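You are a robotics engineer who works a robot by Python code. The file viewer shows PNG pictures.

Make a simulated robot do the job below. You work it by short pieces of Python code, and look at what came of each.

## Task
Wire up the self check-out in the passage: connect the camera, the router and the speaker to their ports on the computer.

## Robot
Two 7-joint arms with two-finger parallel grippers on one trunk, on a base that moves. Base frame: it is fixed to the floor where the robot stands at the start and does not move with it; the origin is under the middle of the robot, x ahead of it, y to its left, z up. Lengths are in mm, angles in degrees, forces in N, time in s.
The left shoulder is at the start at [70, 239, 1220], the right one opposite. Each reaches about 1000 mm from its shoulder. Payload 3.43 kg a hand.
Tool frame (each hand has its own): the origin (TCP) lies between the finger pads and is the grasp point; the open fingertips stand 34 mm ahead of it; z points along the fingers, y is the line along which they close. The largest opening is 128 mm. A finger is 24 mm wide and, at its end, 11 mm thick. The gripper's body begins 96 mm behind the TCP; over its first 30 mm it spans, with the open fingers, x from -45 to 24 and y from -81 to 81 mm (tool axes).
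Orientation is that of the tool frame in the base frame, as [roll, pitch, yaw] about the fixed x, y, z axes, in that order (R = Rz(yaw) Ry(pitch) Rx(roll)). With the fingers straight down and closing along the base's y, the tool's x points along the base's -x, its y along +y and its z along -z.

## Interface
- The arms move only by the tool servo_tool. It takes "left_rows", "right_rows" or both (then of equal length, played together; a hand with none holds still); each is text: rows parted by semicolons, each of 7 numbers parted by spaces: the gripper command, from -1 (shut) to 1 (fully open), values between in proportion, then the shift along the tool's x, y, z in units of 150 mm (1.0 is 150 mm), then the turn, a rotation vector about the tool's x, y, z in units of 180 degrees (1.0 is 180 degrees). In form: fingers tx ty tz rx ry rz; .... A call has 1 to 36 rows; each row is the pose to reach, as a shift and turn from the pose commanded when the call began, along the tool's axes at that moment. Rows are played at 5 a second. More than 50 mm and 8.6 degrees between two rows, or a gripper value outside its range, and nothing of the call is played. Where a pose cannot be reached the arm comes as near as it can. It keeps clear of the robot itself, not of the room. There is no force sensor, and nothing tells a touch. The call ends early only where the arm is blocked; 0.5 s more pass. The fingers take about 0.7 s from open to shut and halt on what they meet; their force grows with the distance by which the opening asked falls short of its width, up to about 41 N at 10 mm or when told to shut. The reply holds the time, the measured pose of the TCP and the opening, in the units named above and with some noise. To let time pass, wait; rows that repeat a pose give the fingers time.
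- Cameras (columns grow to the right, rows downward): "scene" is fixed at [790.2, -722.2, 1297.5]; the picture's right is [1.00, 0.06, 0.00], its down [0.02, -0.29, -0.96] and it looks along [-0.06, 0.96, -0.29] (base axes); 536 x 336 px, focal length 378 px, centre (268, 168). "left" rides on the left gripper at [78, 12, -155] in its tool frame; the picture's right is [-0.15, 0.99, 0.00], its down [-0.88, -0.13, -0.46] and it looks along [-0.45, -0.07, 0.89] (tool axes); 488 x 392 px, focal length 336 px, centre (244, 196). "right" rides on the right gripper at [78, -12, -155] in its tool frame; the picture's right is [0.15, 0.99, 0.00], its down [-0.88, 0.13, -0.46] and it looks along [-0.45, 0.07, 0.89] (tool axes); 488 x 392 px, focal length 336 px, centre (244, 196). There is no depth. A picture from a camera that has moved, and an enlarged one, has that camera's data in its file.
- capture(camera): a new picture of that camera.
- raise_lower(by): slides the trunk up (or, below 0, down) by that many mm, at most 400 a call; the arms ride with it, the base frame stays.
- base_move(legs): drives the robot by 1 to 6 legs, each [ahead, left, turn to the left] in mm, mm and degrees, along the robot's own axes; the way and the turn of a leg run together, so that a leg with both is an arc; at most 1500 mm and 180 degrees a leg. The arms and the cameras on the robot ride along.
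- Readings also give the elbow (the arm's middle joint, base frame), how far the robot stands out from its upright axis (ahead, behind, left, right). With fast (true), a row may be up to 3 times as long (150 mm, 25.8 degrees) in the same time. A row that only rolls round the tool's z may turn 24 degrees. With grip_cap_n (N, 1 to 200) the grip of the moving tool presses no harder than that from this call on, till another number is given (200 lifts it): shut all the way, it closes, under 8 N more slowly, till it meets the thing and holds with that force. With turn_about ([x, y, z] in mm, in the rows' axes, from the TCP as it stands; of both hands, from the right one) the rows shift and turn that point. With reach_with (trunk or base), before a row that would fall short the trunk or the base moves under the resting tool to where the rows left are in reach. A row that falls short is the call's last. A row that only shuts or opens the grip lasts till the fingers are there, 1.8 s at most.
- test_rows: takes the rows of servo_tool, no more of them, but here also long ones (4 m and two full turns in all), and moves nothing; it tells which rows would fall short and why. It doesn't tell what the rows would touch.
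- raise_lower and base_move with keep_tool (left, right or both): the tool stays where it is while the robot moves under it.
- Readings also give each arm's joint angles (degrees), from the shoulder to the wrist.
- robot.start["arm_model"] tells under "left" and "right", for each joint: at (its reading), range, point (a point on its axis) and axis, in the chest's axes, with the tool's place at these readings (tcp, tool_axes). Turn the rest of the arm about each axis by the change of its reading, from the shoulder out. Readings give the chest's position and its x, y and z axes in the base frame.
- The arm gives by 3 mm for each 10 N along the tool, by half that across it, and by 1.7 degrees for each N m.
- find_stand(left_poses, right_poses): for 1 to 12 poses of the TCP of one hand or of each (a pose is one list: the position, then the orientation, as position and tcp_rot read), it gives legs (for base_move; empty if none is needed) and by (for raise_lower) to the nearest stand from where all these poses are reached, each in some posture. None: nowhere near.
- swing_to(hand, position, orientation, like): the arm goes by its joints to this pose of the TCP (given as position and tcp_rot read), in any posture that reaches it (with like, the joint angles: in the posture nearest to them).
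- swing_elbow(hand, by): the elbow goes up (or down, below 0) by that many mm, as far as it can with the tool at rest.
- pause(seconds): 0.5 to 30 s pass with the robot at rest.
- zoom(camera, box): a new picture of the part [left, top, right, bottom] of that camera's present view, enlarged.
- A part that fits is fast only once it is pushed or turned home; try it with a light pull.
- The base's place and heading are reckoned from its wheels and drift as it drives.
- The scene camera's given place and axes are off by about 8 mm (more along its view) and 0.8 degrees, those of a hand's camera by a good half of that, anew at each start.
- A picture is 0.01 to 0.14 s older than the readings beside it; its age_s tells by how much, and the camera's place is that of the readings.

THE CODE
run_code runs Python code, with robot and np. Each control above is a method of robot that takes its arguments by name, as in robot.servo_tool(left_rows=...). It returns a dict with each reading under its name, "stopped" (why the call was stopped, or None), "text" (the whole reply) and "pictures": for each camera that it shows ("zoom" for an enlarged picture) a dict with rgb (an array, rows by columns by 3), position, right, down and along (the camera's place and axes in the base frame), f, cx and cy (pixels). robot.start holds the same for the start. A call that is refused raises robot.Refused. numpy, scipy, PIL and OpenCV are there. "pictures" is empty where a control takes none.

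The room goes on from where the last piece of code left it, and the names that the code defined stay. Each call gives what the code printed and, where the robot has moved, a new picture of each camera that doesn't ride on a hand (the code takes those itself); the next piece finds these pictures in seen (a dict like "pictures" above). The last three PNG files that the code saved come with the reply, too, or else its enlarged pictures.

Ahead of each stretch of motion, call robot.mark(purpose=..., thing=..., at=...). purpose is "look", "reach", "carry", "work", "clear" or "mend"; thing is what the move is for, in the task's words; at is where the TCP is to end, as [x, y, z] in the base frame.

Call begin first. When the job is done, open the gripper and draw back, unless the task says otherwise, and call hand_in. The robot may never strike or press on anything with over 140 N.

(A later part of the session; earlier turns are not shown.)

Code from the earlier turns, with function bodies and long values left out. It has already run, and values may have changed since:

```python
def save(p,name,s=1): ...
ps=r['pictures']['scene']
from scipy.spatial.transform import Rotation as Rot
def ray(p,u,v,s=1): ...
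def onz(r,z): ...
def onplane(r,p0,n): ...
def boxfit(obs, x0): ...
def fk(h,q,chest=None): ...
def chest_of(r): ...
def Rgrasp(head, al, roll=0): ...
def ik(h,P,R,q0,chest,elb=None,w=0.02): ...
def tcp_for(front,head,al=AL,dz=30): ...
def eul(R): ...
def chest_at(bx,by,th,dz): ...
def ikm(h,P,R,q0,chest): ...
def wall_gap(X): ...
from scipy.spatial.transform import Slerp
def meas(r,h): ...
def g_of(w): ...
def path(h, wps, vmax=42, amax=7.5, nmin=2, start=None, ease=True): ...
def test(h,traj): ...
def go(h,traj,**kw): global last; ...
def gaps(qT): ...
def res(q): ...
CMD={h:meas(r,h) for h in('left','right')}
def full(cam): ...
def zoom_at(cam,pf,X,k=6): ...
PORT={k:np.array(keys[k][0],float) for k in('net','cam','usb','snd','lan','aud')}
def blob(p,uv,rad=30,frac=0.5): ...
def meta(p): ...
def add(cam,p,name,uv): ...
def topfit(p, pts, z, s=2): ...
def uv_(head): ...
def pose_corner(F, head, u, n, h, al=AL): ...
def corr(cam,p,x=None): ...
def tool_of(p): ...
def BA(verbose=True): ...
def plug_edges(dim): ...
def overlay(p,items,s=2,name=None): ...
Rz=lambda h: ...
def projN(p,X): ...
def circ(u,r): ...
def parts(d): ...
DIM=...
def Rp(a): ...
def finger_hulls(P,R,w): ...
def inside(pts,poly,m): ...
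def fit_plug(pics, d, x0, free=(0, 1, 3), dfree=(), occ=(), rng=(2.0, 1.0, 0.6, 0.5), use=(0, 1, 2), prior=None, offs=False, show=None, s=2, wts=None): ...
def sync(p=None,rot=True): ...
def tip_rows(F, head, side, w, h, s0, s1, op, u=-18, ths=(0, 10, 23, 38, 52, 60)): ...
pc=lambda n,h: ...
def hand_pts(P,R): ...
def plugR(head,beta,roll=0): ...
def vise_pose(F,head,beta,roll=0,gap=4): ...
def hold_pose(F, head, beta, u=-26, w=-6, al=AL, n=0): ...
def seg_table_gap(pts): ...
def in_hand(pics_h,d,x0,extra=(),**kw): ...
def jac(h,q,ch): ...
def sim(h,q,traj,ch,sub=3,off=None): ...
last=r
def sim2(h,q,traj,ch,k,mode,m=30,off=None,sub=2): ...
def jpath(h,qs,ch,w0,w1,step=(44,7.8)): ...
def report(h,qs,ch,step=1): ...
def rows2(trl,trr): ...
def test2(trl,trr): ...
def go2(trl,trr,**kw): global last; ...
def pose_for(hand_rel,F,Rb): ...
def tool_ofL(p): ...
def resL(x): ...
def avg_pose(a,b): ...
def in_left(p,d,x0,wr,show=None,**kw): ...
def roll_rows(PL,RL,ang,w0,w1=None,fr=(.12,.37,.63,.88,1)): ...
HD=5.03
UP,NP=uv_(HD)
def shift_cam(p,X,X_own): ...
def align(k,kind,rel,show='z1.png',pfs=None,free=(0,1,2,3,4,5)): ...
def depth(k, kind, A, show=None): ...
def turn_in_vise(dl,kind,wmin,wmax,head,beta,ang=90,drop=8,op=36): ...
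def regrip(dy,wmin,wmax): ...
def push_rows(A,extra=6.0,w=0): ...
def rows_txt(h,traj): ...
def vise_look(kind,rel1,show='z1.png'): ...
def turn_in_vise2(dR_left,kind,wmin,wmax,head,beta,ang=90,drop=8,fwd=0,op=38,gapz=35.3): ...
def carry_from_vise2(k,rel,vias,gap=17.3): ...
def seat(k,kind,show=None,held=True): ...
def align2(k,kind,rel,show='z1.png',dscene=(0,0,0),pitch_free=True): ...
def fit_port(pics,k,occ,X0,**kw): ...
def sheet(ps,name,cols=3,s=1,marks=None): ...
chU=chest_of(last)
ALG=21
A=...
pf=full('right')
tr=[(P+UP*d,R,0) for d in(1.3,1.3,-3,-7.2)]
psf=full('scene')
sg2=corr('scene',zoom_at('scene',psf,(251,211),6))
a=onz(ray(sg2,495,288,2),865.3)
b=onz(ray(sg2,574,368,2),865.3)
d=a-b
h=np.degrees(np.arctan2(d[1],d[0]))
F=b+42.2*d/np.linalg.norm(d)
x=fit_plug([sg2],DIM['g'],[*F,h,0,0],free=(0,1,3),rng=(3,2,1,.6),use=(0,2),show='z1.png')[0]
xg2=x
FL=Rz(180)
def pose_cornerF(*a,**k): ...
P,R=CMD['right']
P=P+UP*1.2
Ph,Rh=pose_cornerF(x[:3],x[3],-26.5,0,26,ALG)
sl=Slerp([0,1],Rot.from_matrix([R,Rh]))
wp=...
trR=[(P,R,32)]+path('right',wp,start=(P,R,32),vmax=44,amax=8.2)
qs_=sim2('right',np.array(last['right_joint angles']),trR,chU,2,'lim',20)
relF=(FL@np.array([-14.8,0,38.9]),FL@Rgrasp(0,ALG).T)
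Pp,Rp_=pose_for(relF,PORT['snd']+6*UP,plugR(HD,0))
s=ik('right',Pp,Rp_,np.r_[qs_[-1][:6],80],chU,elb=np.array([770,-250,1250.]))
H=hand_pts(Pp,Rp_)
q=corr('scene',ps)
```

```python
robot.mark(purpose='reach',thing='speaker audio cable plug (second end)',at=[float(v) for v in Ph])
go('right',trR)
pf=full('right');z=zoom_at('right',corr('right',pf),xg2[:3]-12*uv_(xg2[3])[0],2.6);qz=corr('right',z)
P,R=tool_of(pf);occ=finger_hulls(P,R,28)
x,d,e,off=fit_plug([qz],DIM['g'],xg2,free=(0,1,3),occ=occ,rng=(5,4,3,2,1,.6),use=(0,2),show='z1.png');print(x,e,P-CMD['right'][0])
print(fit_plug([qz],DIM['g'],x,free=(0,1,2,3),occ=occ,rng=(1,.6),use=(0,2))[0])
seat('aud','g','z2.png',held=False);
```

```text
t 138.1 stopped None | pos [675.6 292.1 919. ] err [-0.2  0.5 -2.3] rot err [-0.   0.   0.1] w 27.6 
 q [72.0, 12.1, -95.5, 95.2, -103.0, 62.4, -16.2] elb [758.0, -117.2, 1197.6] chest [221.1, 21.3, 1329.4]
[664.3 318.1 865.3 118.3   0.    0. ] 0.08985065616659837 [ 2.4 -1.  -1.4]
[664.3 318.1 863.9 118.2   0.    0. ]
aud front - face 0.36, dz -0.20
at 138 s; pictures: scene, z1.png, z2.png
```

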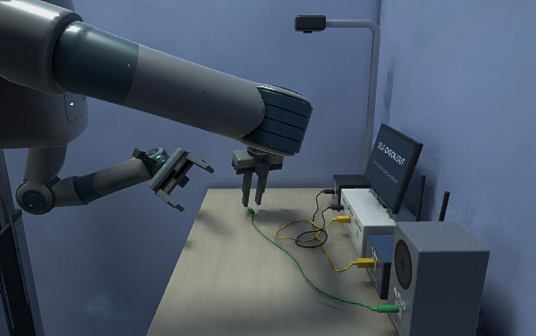

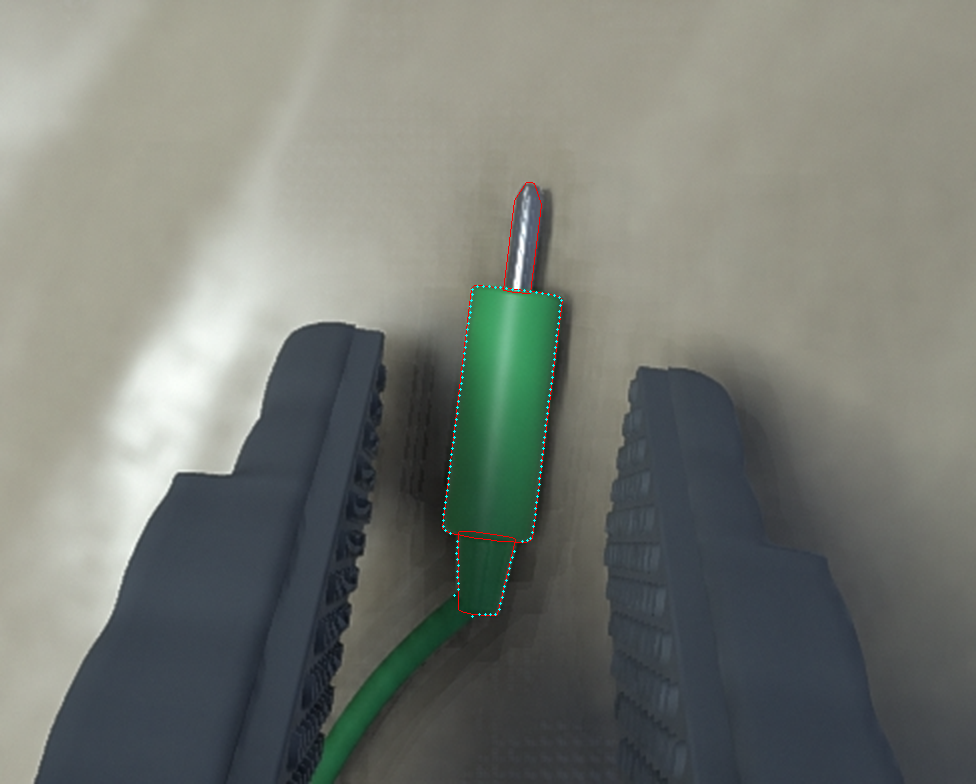

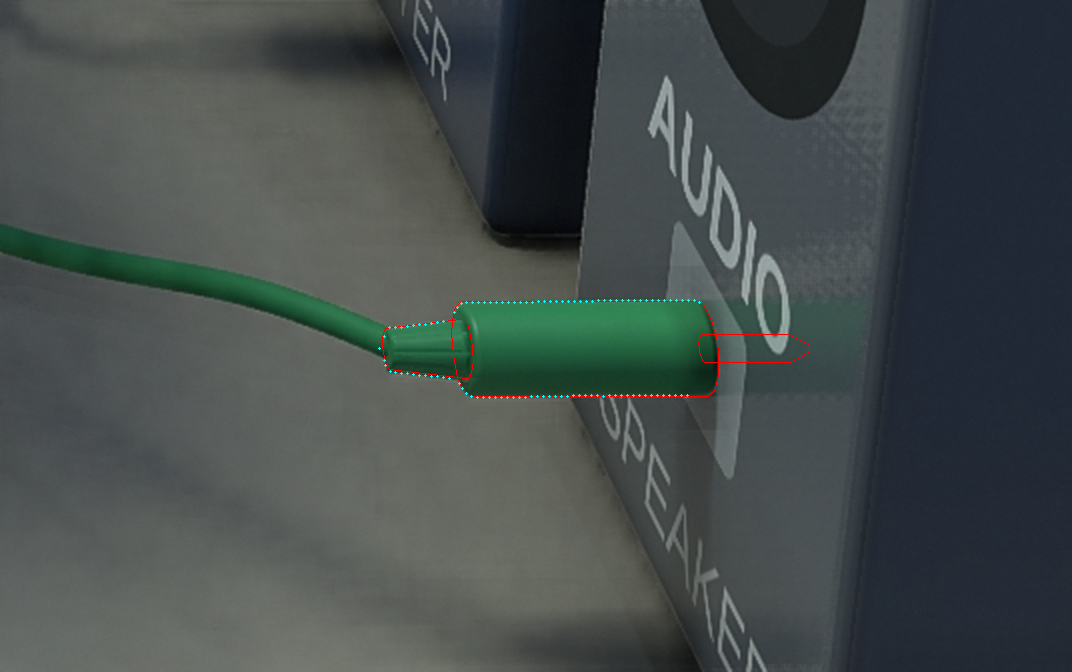

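```python
F=np.array([662.2,318.8,865.3]);hd=118.2
Pg,Rg=pose_cornerF(F,hd,-26.5,0,1.3,ALG)
tr=path('right',[(Pg,Rg,22)],vmax=11,nmin=4)+[(Pg,Rg,0)]
robot.mark(purpose='reach',thing='speaker audio cable plug (second end)',at=[float(v) for v in Pg])
go('right',tr);assert 9<last['right_width']<12
pf=full('right');z=zoom_at('right',corr('right',pf),F-12*uv_(hd)[0],3.3)
h1=in_hand([z],DIM['g'],[*F,hd,0,0],free=(0,1,3),rng=(3,2,1,.6),use=(0,2),show='z1.png')
relF=(np.array([h1[0][0],0,h1[0][2]]),relF[1])
Pp,Rp_=pose_for(relF,PORT['snd']-22*UP,plugR(HD,0));P,R=CMD['right']
wp=[(P+[4,-8,38],Rz(-4)@R,0),(*pose_for(relF,[770,190,955],plugR(68,0)),0),(*pose_for(relF,[885,102,938],plugR(18,0)),0),(Pp,Rp_,0)]
trR=path('right',wp,amax=8.2,vmax=36)
print(len(trR));report('right',sim2('right',np.array(last['right_joint angles']),trR,chU,2,'lim',20),chU,4)
if 'fall short' not in test('right',trR)['text']:
    robot.mark(purpose='carry',thing='speaker audio cable plug to the computer SOUND port',at=[float(x) for x in Pp])
    go('right',trR)
    A=align2('snd','g',relF,show='a1.png')
```

```text
t 140.0 stopped None | pos [675.5 296.1 895.9] err [ 0.3  1.5 -0.7] rot err [-0.2 -0.1 -0. ] w 10.5 
 q [70.1, 11.1, -96.3, 92.4, -103.7, 61.1, -18.2] elb [752.8, -107.2, 1181.1] chest [221.1, 21.4, 1329.4]
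plug [664.9 319.3 865.3 118.9   0.    0. ] res 0.081 in tool [14.3 -0.2 38.1]
17
0 [  71.   12.  -96.   94. -104.   62.  -17.] tcp [676. 293. 908.] elb [ 756. -113. 1187.] wall 172.0 [639. 305.] oh 300.0 tab 270.0
4 [  74.   22.  -92.  108. -112.   67.   15.] tcp [712. 230. 971.] elb [ 773. -186. 1219.] wall 249.0 [714. 377.] oh 248.0 tab 332.0
8 [  74.   32.  -89.  115. -120.   73.   43.] tcp [774. 151. 985.] elb [ 767. -259. 1223.] wall 314.0 [786. 447.] oh 275.0 tab 346.0
12 [  71.   34.  -87.  111. -126.   81.   68.] tcp [836. 103. 975.] elb [ 761. -275. 1212.] wall 350.0 [802. 464.] oh 319.0 tab 336.0
16 [  68.   30.  -85.   99. -131.   84.   83.] tcp [891.  87. 936.] elb [ 757. -253. 1187.] wall 369.0 [780. 451.] oh 376.0 tab 297.0
every row is in reach
t 144.6 stopped None | pos [891.4  87.  934.9] err [ 0.2 -0.2 -0.8] rot err [ 0.  -0.2 -0. ] w 10.6 
 q [68.1, 30.6, -85.3, 100.2, -130.9, 84.4, 84.2] elb [755.8, -253.3, 1187.4] chest [220.1, 20.8, 1327.9]
tip - port (u,n,z) [-9.47, 1.42, -0.71] ray miss [1.75, 1.75] | hand only [-11.13, 1.76, -1.26] scene only [-7.98, 0.22, -0.1] ypr [ 5.1 -1.3 -0. ] port [ 3.1 -0.9  0.5] [26] in tool [14.3 -0.3 38.1]
at 145 s; pictures: scene, z1.png, a1.png
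```

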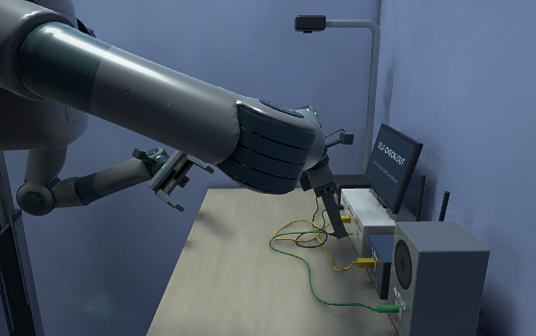

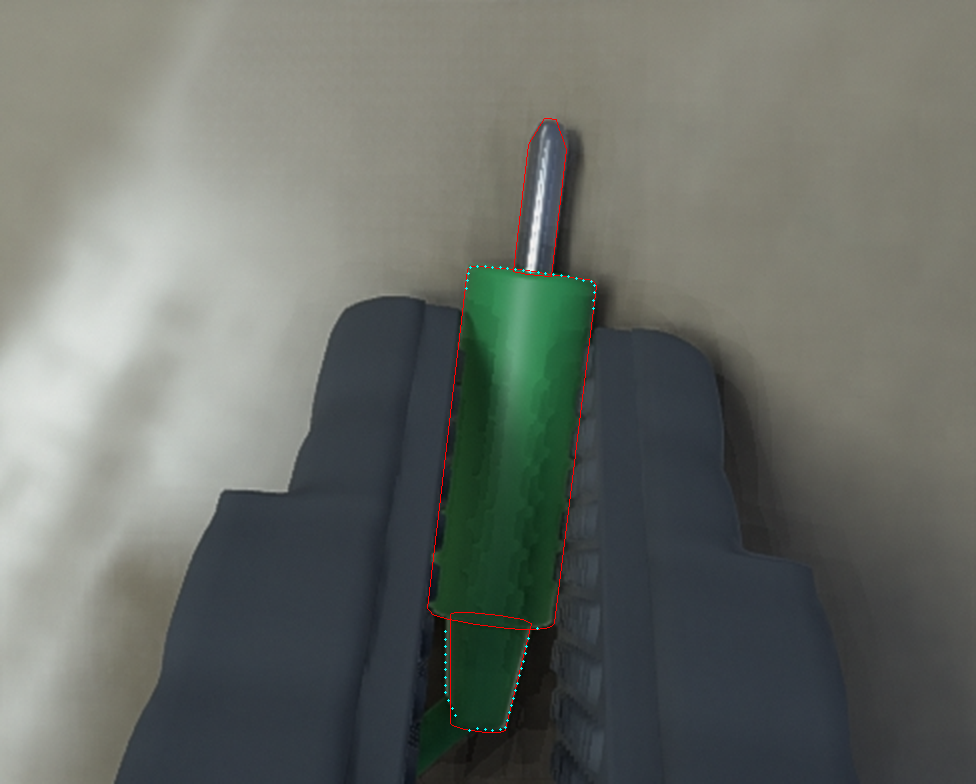

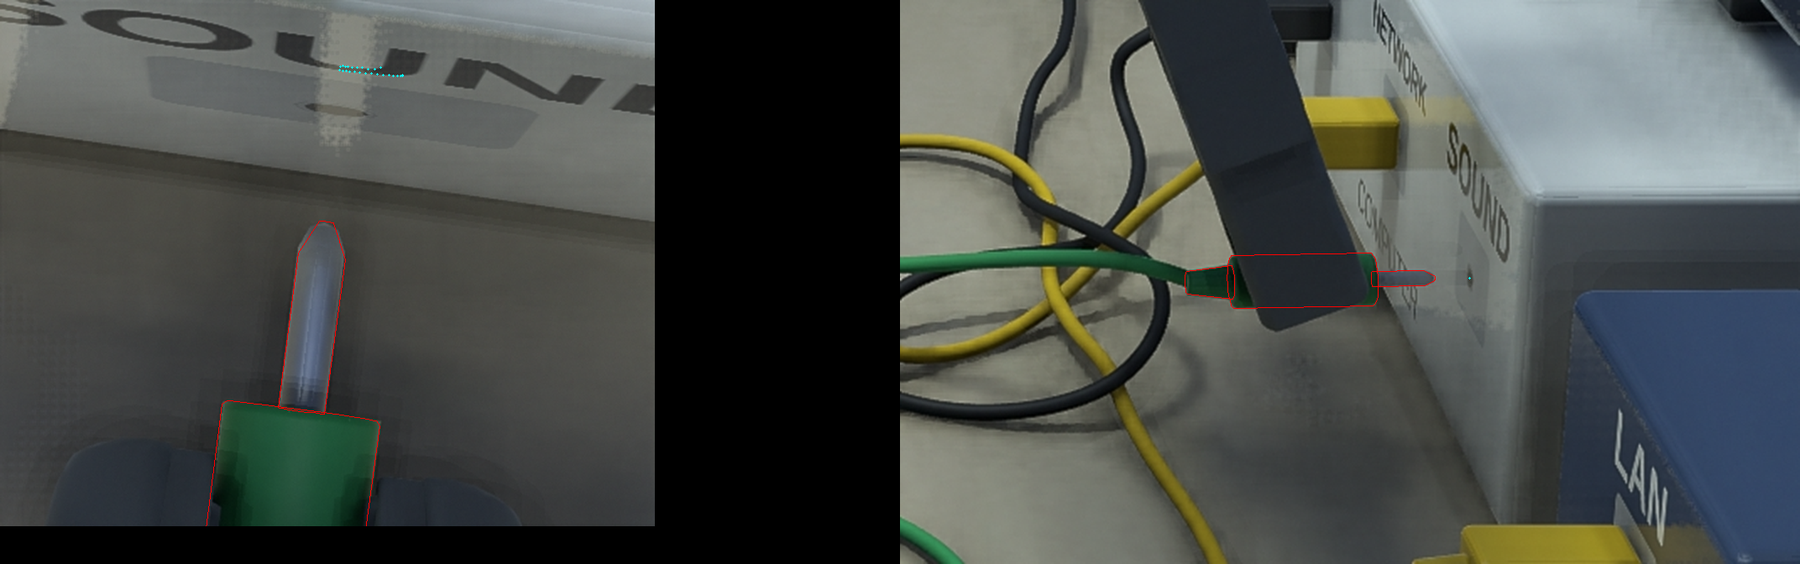

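```python
_fp3=fit_port
def fit_port(pics,k,occ,X0,**kw):
    p=pics[0];o,d=ray(p,336,109,1.6*1800/2144);return [o+d*np.linalg.norm(X0-o),None,[0],0,[np.array([[336,109.]])/(1.6*1800/2144)]]
A=align2('snd','g',relF,show='a1.png');fit_port=_fp3
if abs(A['tip'][1])<0.8 and abs(A['tip'][2])<1:
    tr=push_rows(A,6.5)
    robot.mark(purpose='work',thing='speaker audio cable plug into the computer SOUND port',at=[float(x) for x in tr[-1][0]])
    go('right',tr)
    s0=seat('snd','g','z1.png')
    pf=full('right');save(zoom_at('right',corr('right',pf),PORT['snd']-10*UP,5),'z2.png',2)
```

```text
tip - port (u,n,z) [-8.19, -0.42, 0.21] ray miss [0.07, 0.07] | hand only [-8.16, -0.43, -0.72] scene only [-7.95, 0.22, -0.1] ypr [ 5.1 -1.3 -0. ] port [-0.1  1.  -0. ] [0] in tool [14.3 -0.3 38.1]
t 146.5 stopped None | pos [913.6  89.4 934.5] err [-6.2 -0.7 -0.9] rot err [-0.2  0.6 -0.1] w 10.5 
 q [68.8, 29.4, -84.6, 94.7, -129.0, 82.8, 80.2] elb [758.6, -244.7, 1186.9] chest [218.0, 20.0, 1325.4]
snd front - face 0.86, dz -0.12
at 146 s; pictures: scene, a1.png, z1.png, z2.png
```

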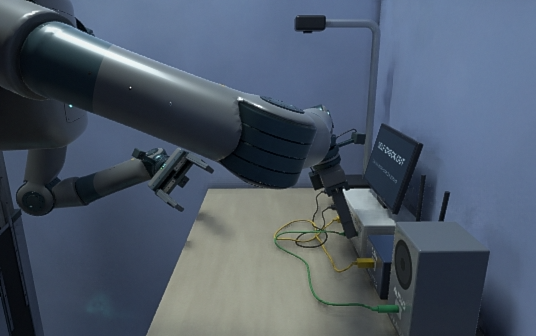

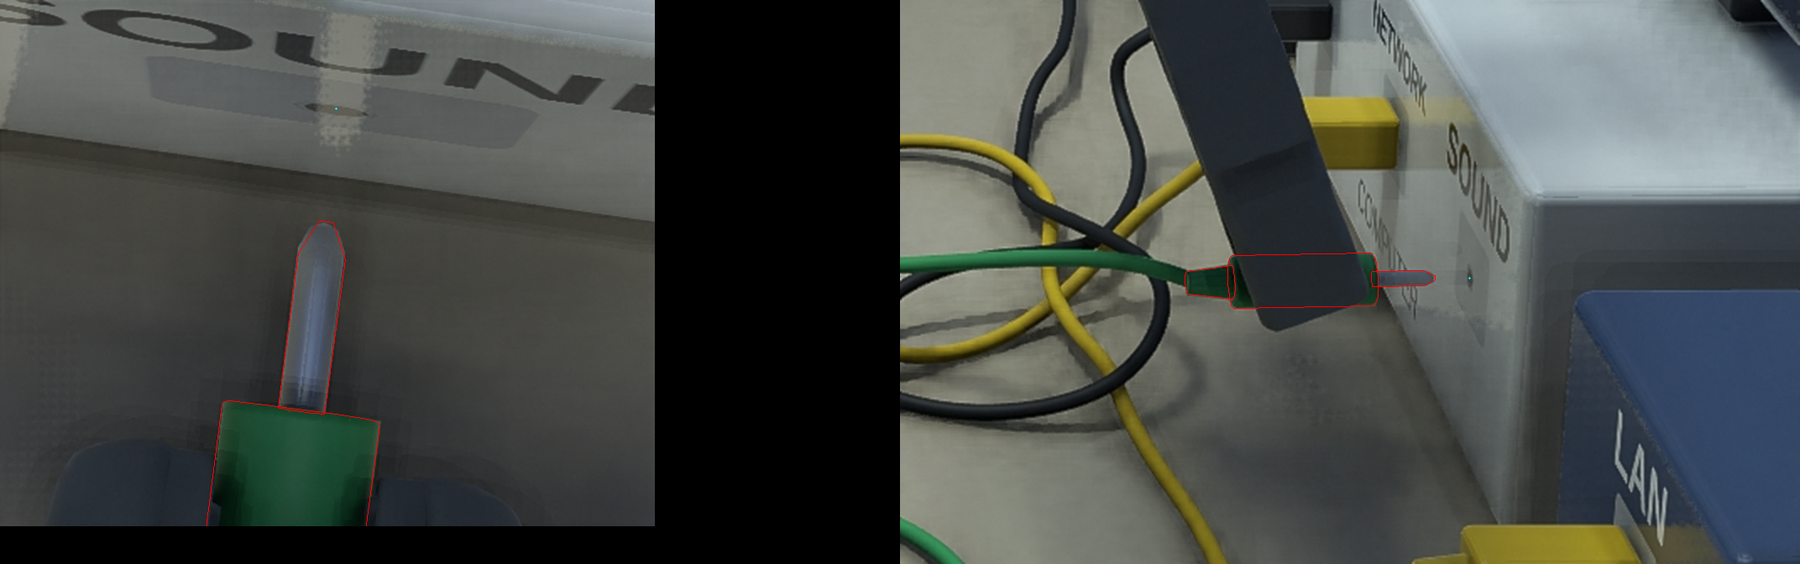

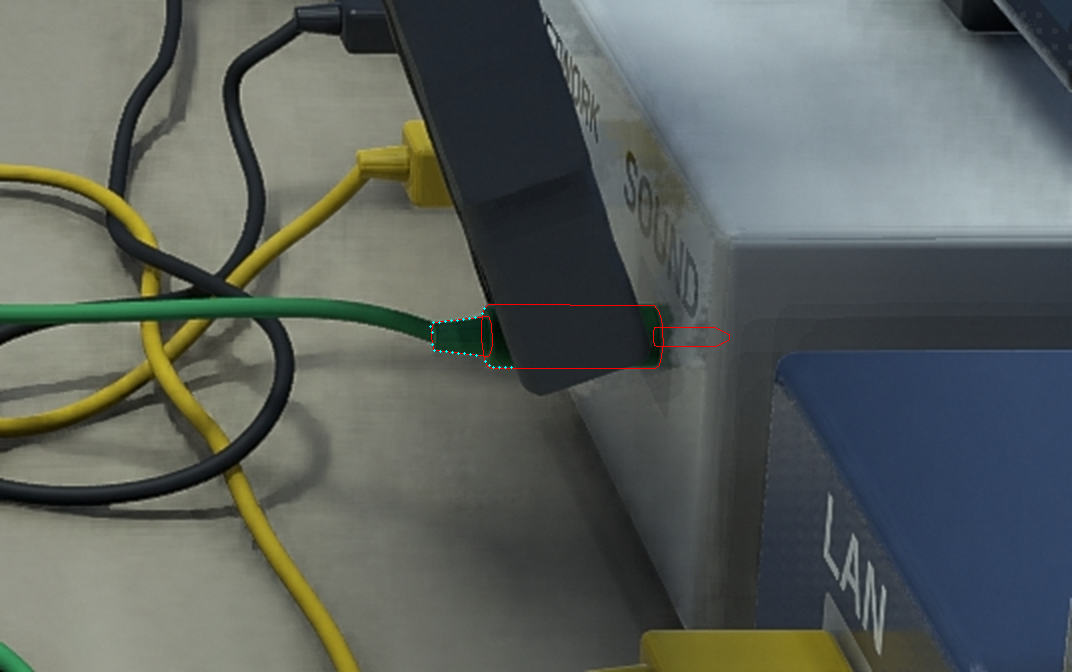

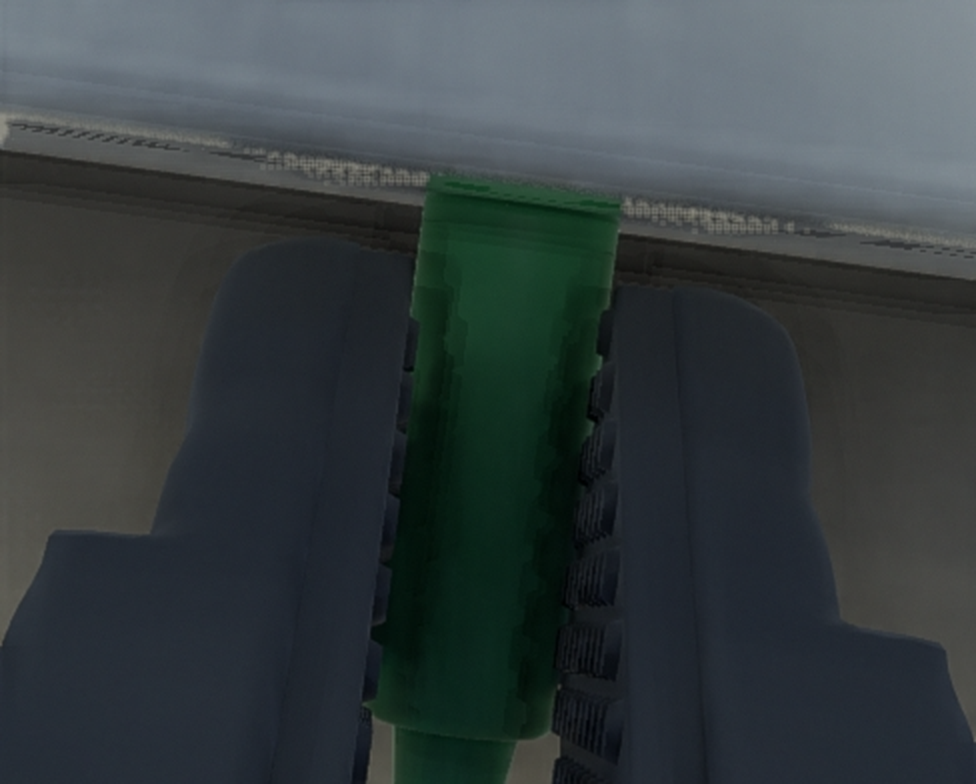

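```python
P,R=CMD['right'];tr=[(P-UP*d,R,0) for d in(4,7.8)]
robot.mark(purpose='work',thing='speaker audio cable plug: light pull to check the fit',at=[float(x) for x in tr[-1][0]])
go('right',tr);s1=seat('snd','g')
if s1>-0.4:
    P,R=CMD['right'];P=P+UP*1.3
    Pe=np.array([775,0,1075.])
    tr=[(P,R,34)]+path('right',[(P-R[:,2]*50,R,40),(Pe,R,128)],start=(P,R,34),vmax=36)
    report('right',sim2('right',np.array(last['right_joint angles']),tr,chU,2,'lim',20),chU,4)
    if 'fall short' not in test('right',tr)['text']:
        robot.mark(purpose='clear',thing='speaker audio cable plug',at=[float(x) for x in Pe])
        go('right',tr)
        pf=full('right');save(pf,'z1.png',2)
        zs=robot.zoom(camera='scene',box=[255,175,455,330])['pictures']['zoom'];save(zs,'z2.png',2.5)
        for k,kd in(('usb','b'),('cam','b'),('net','y'),('snd','g'),('lan','y'),('aud','g')): seat(k,kd,held=False)
        psf=full('scene');sheet([zoom_at('scene',corr('scene',psf),PORT[k]-15*UP,6) for k in('usb','cam','net','snd','lan','aud')],'z3.png')
```

```text
t 147.1 stopped None | pos [913.3  89.2 934.2] err [ 1.3 -0.3 -1.2] rot err [-0.2  0.2 -0.2] w 10.5 
 q [68.6, 29.7, -84.6, 95.8, -129.8, 82.9, 80.9] elb [761.0, -246.7, 1186.8] chest [220.0, 20.7, 1326.5]
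snd front - face 0.89, dz -0.36
0 [  68.   30.  -85.   95. -130.   82.   80.] tcp [913.  90. 935.] elb [ 759. -247. 1190.] wall 369.0 [773. 450.] oh 375.0 tab 296.0
4 [  73.   33.  -82.  109. -124.   92.   87.] tcp [ 866.   76. 1020.] elb [ 766. -269. 1228.] wall 378.0 [796. 460.] oh 326.0 tab 368.0
8 [  76.   42.  -79.  130. -118.  101.   97.] tcp [ 783.    8. 1073.] elb [ 754. -331. 1253.] wall 440.0 [857. 521.] oh 350.0 tab 394.0
12 [  77.   43.  -80.  132. -118.  100.   98.] tcp [ 775.   -0. 1075.] elb [ 753. -338. 1260.] wall 447.0 [864. 528.] oh 356.0 tab 400.0
every row is in reach
t 149.7 stopped None | pos [ 774.3    0.6 1074.5] err [-0.7  0.6 -0.5] rot err [ 0.3 -0.4  0.2] w 128.1 
 q [75.8, 42.7, -78.8, 132.9, -118.2, 101.5, 97.9] elb [751.5, -338.4, 1251.4] chest [220.1, 19.4, 1327.4]
usb front - face 0.42, dz 0.21
cam front - face 0.28, dz -0.09
net front - face 0.22, dz 0.09
snd front - face 0.88, dz -0.19
lan front - face 0.13, dz 0.31
aud front - face 0.41, dz -0.22
at 150 s; pictures: scene, z1.png, z2.png, z3.png
```

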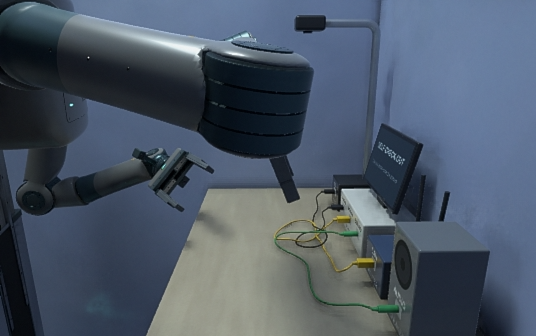

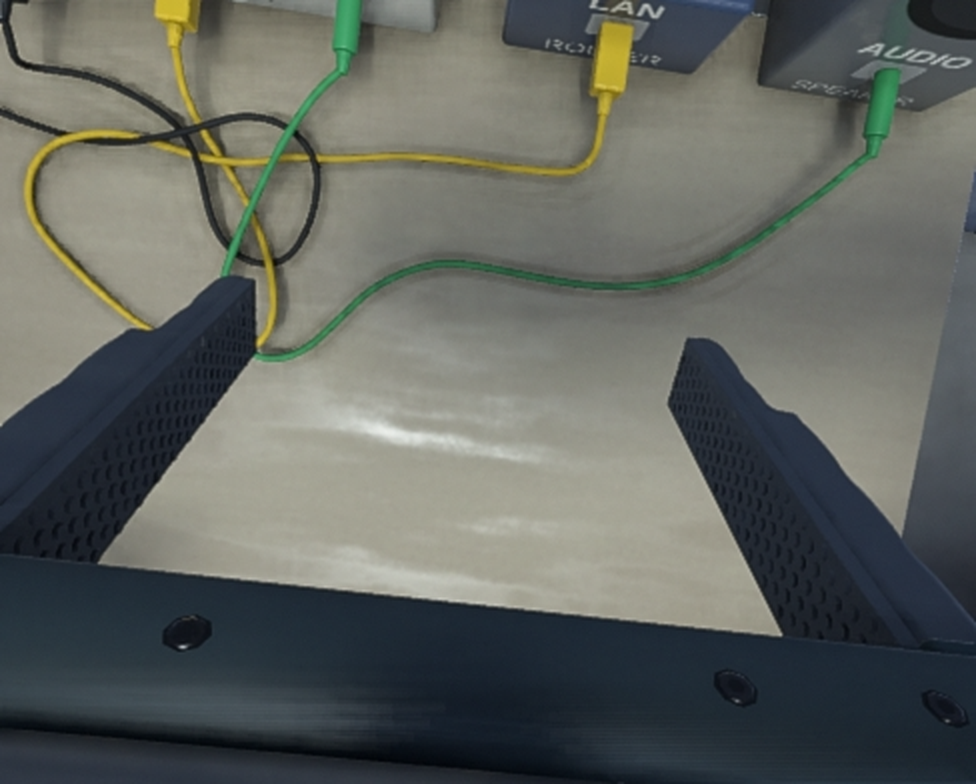

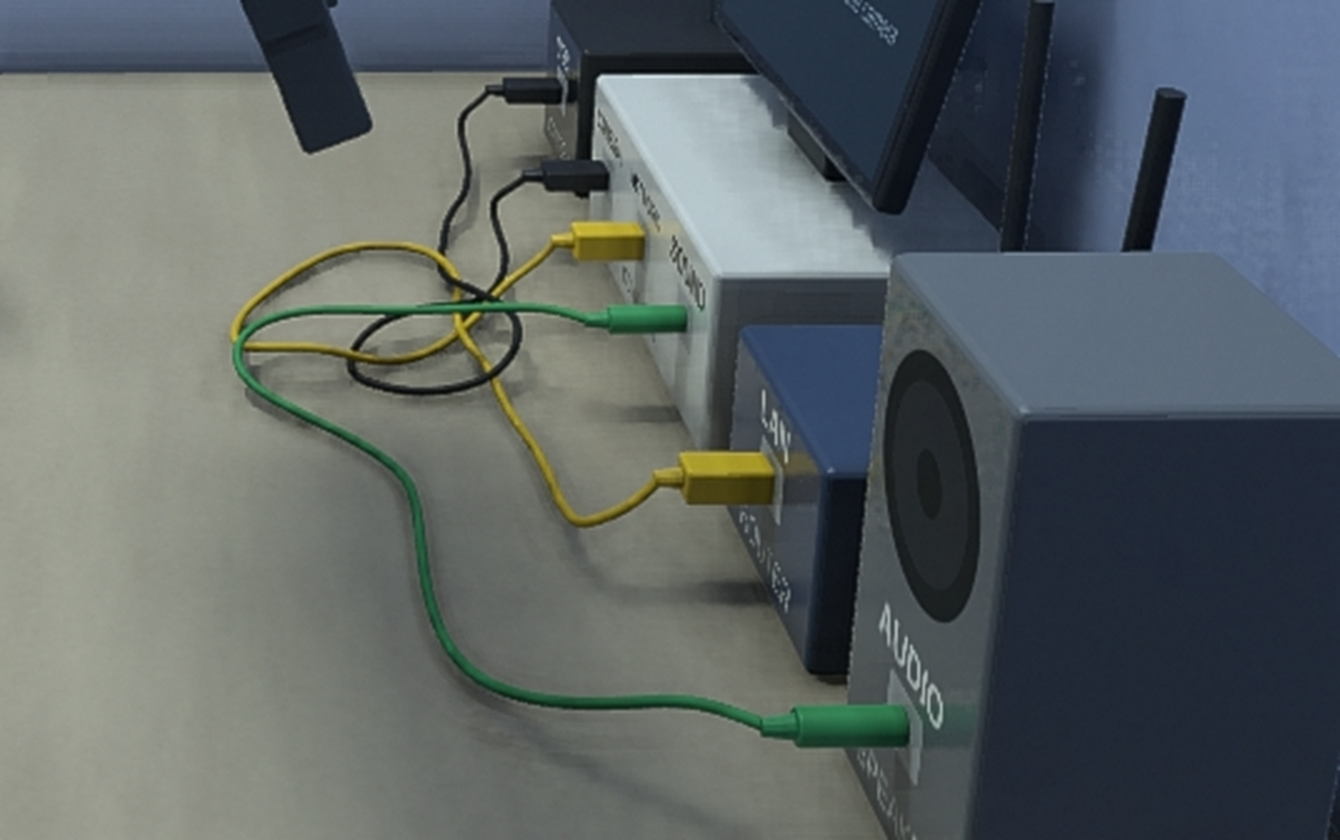

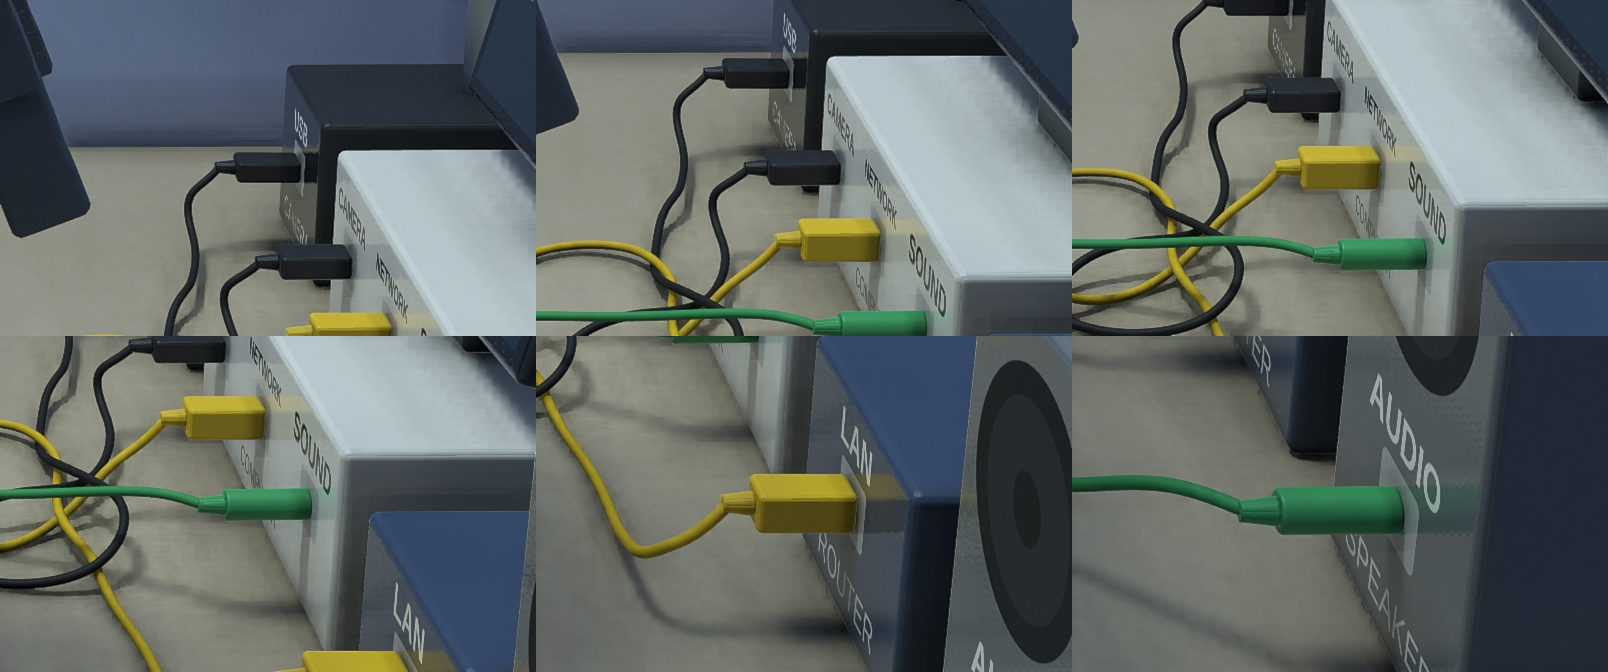

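Request:
hand_in()

```text
Handed in.
```

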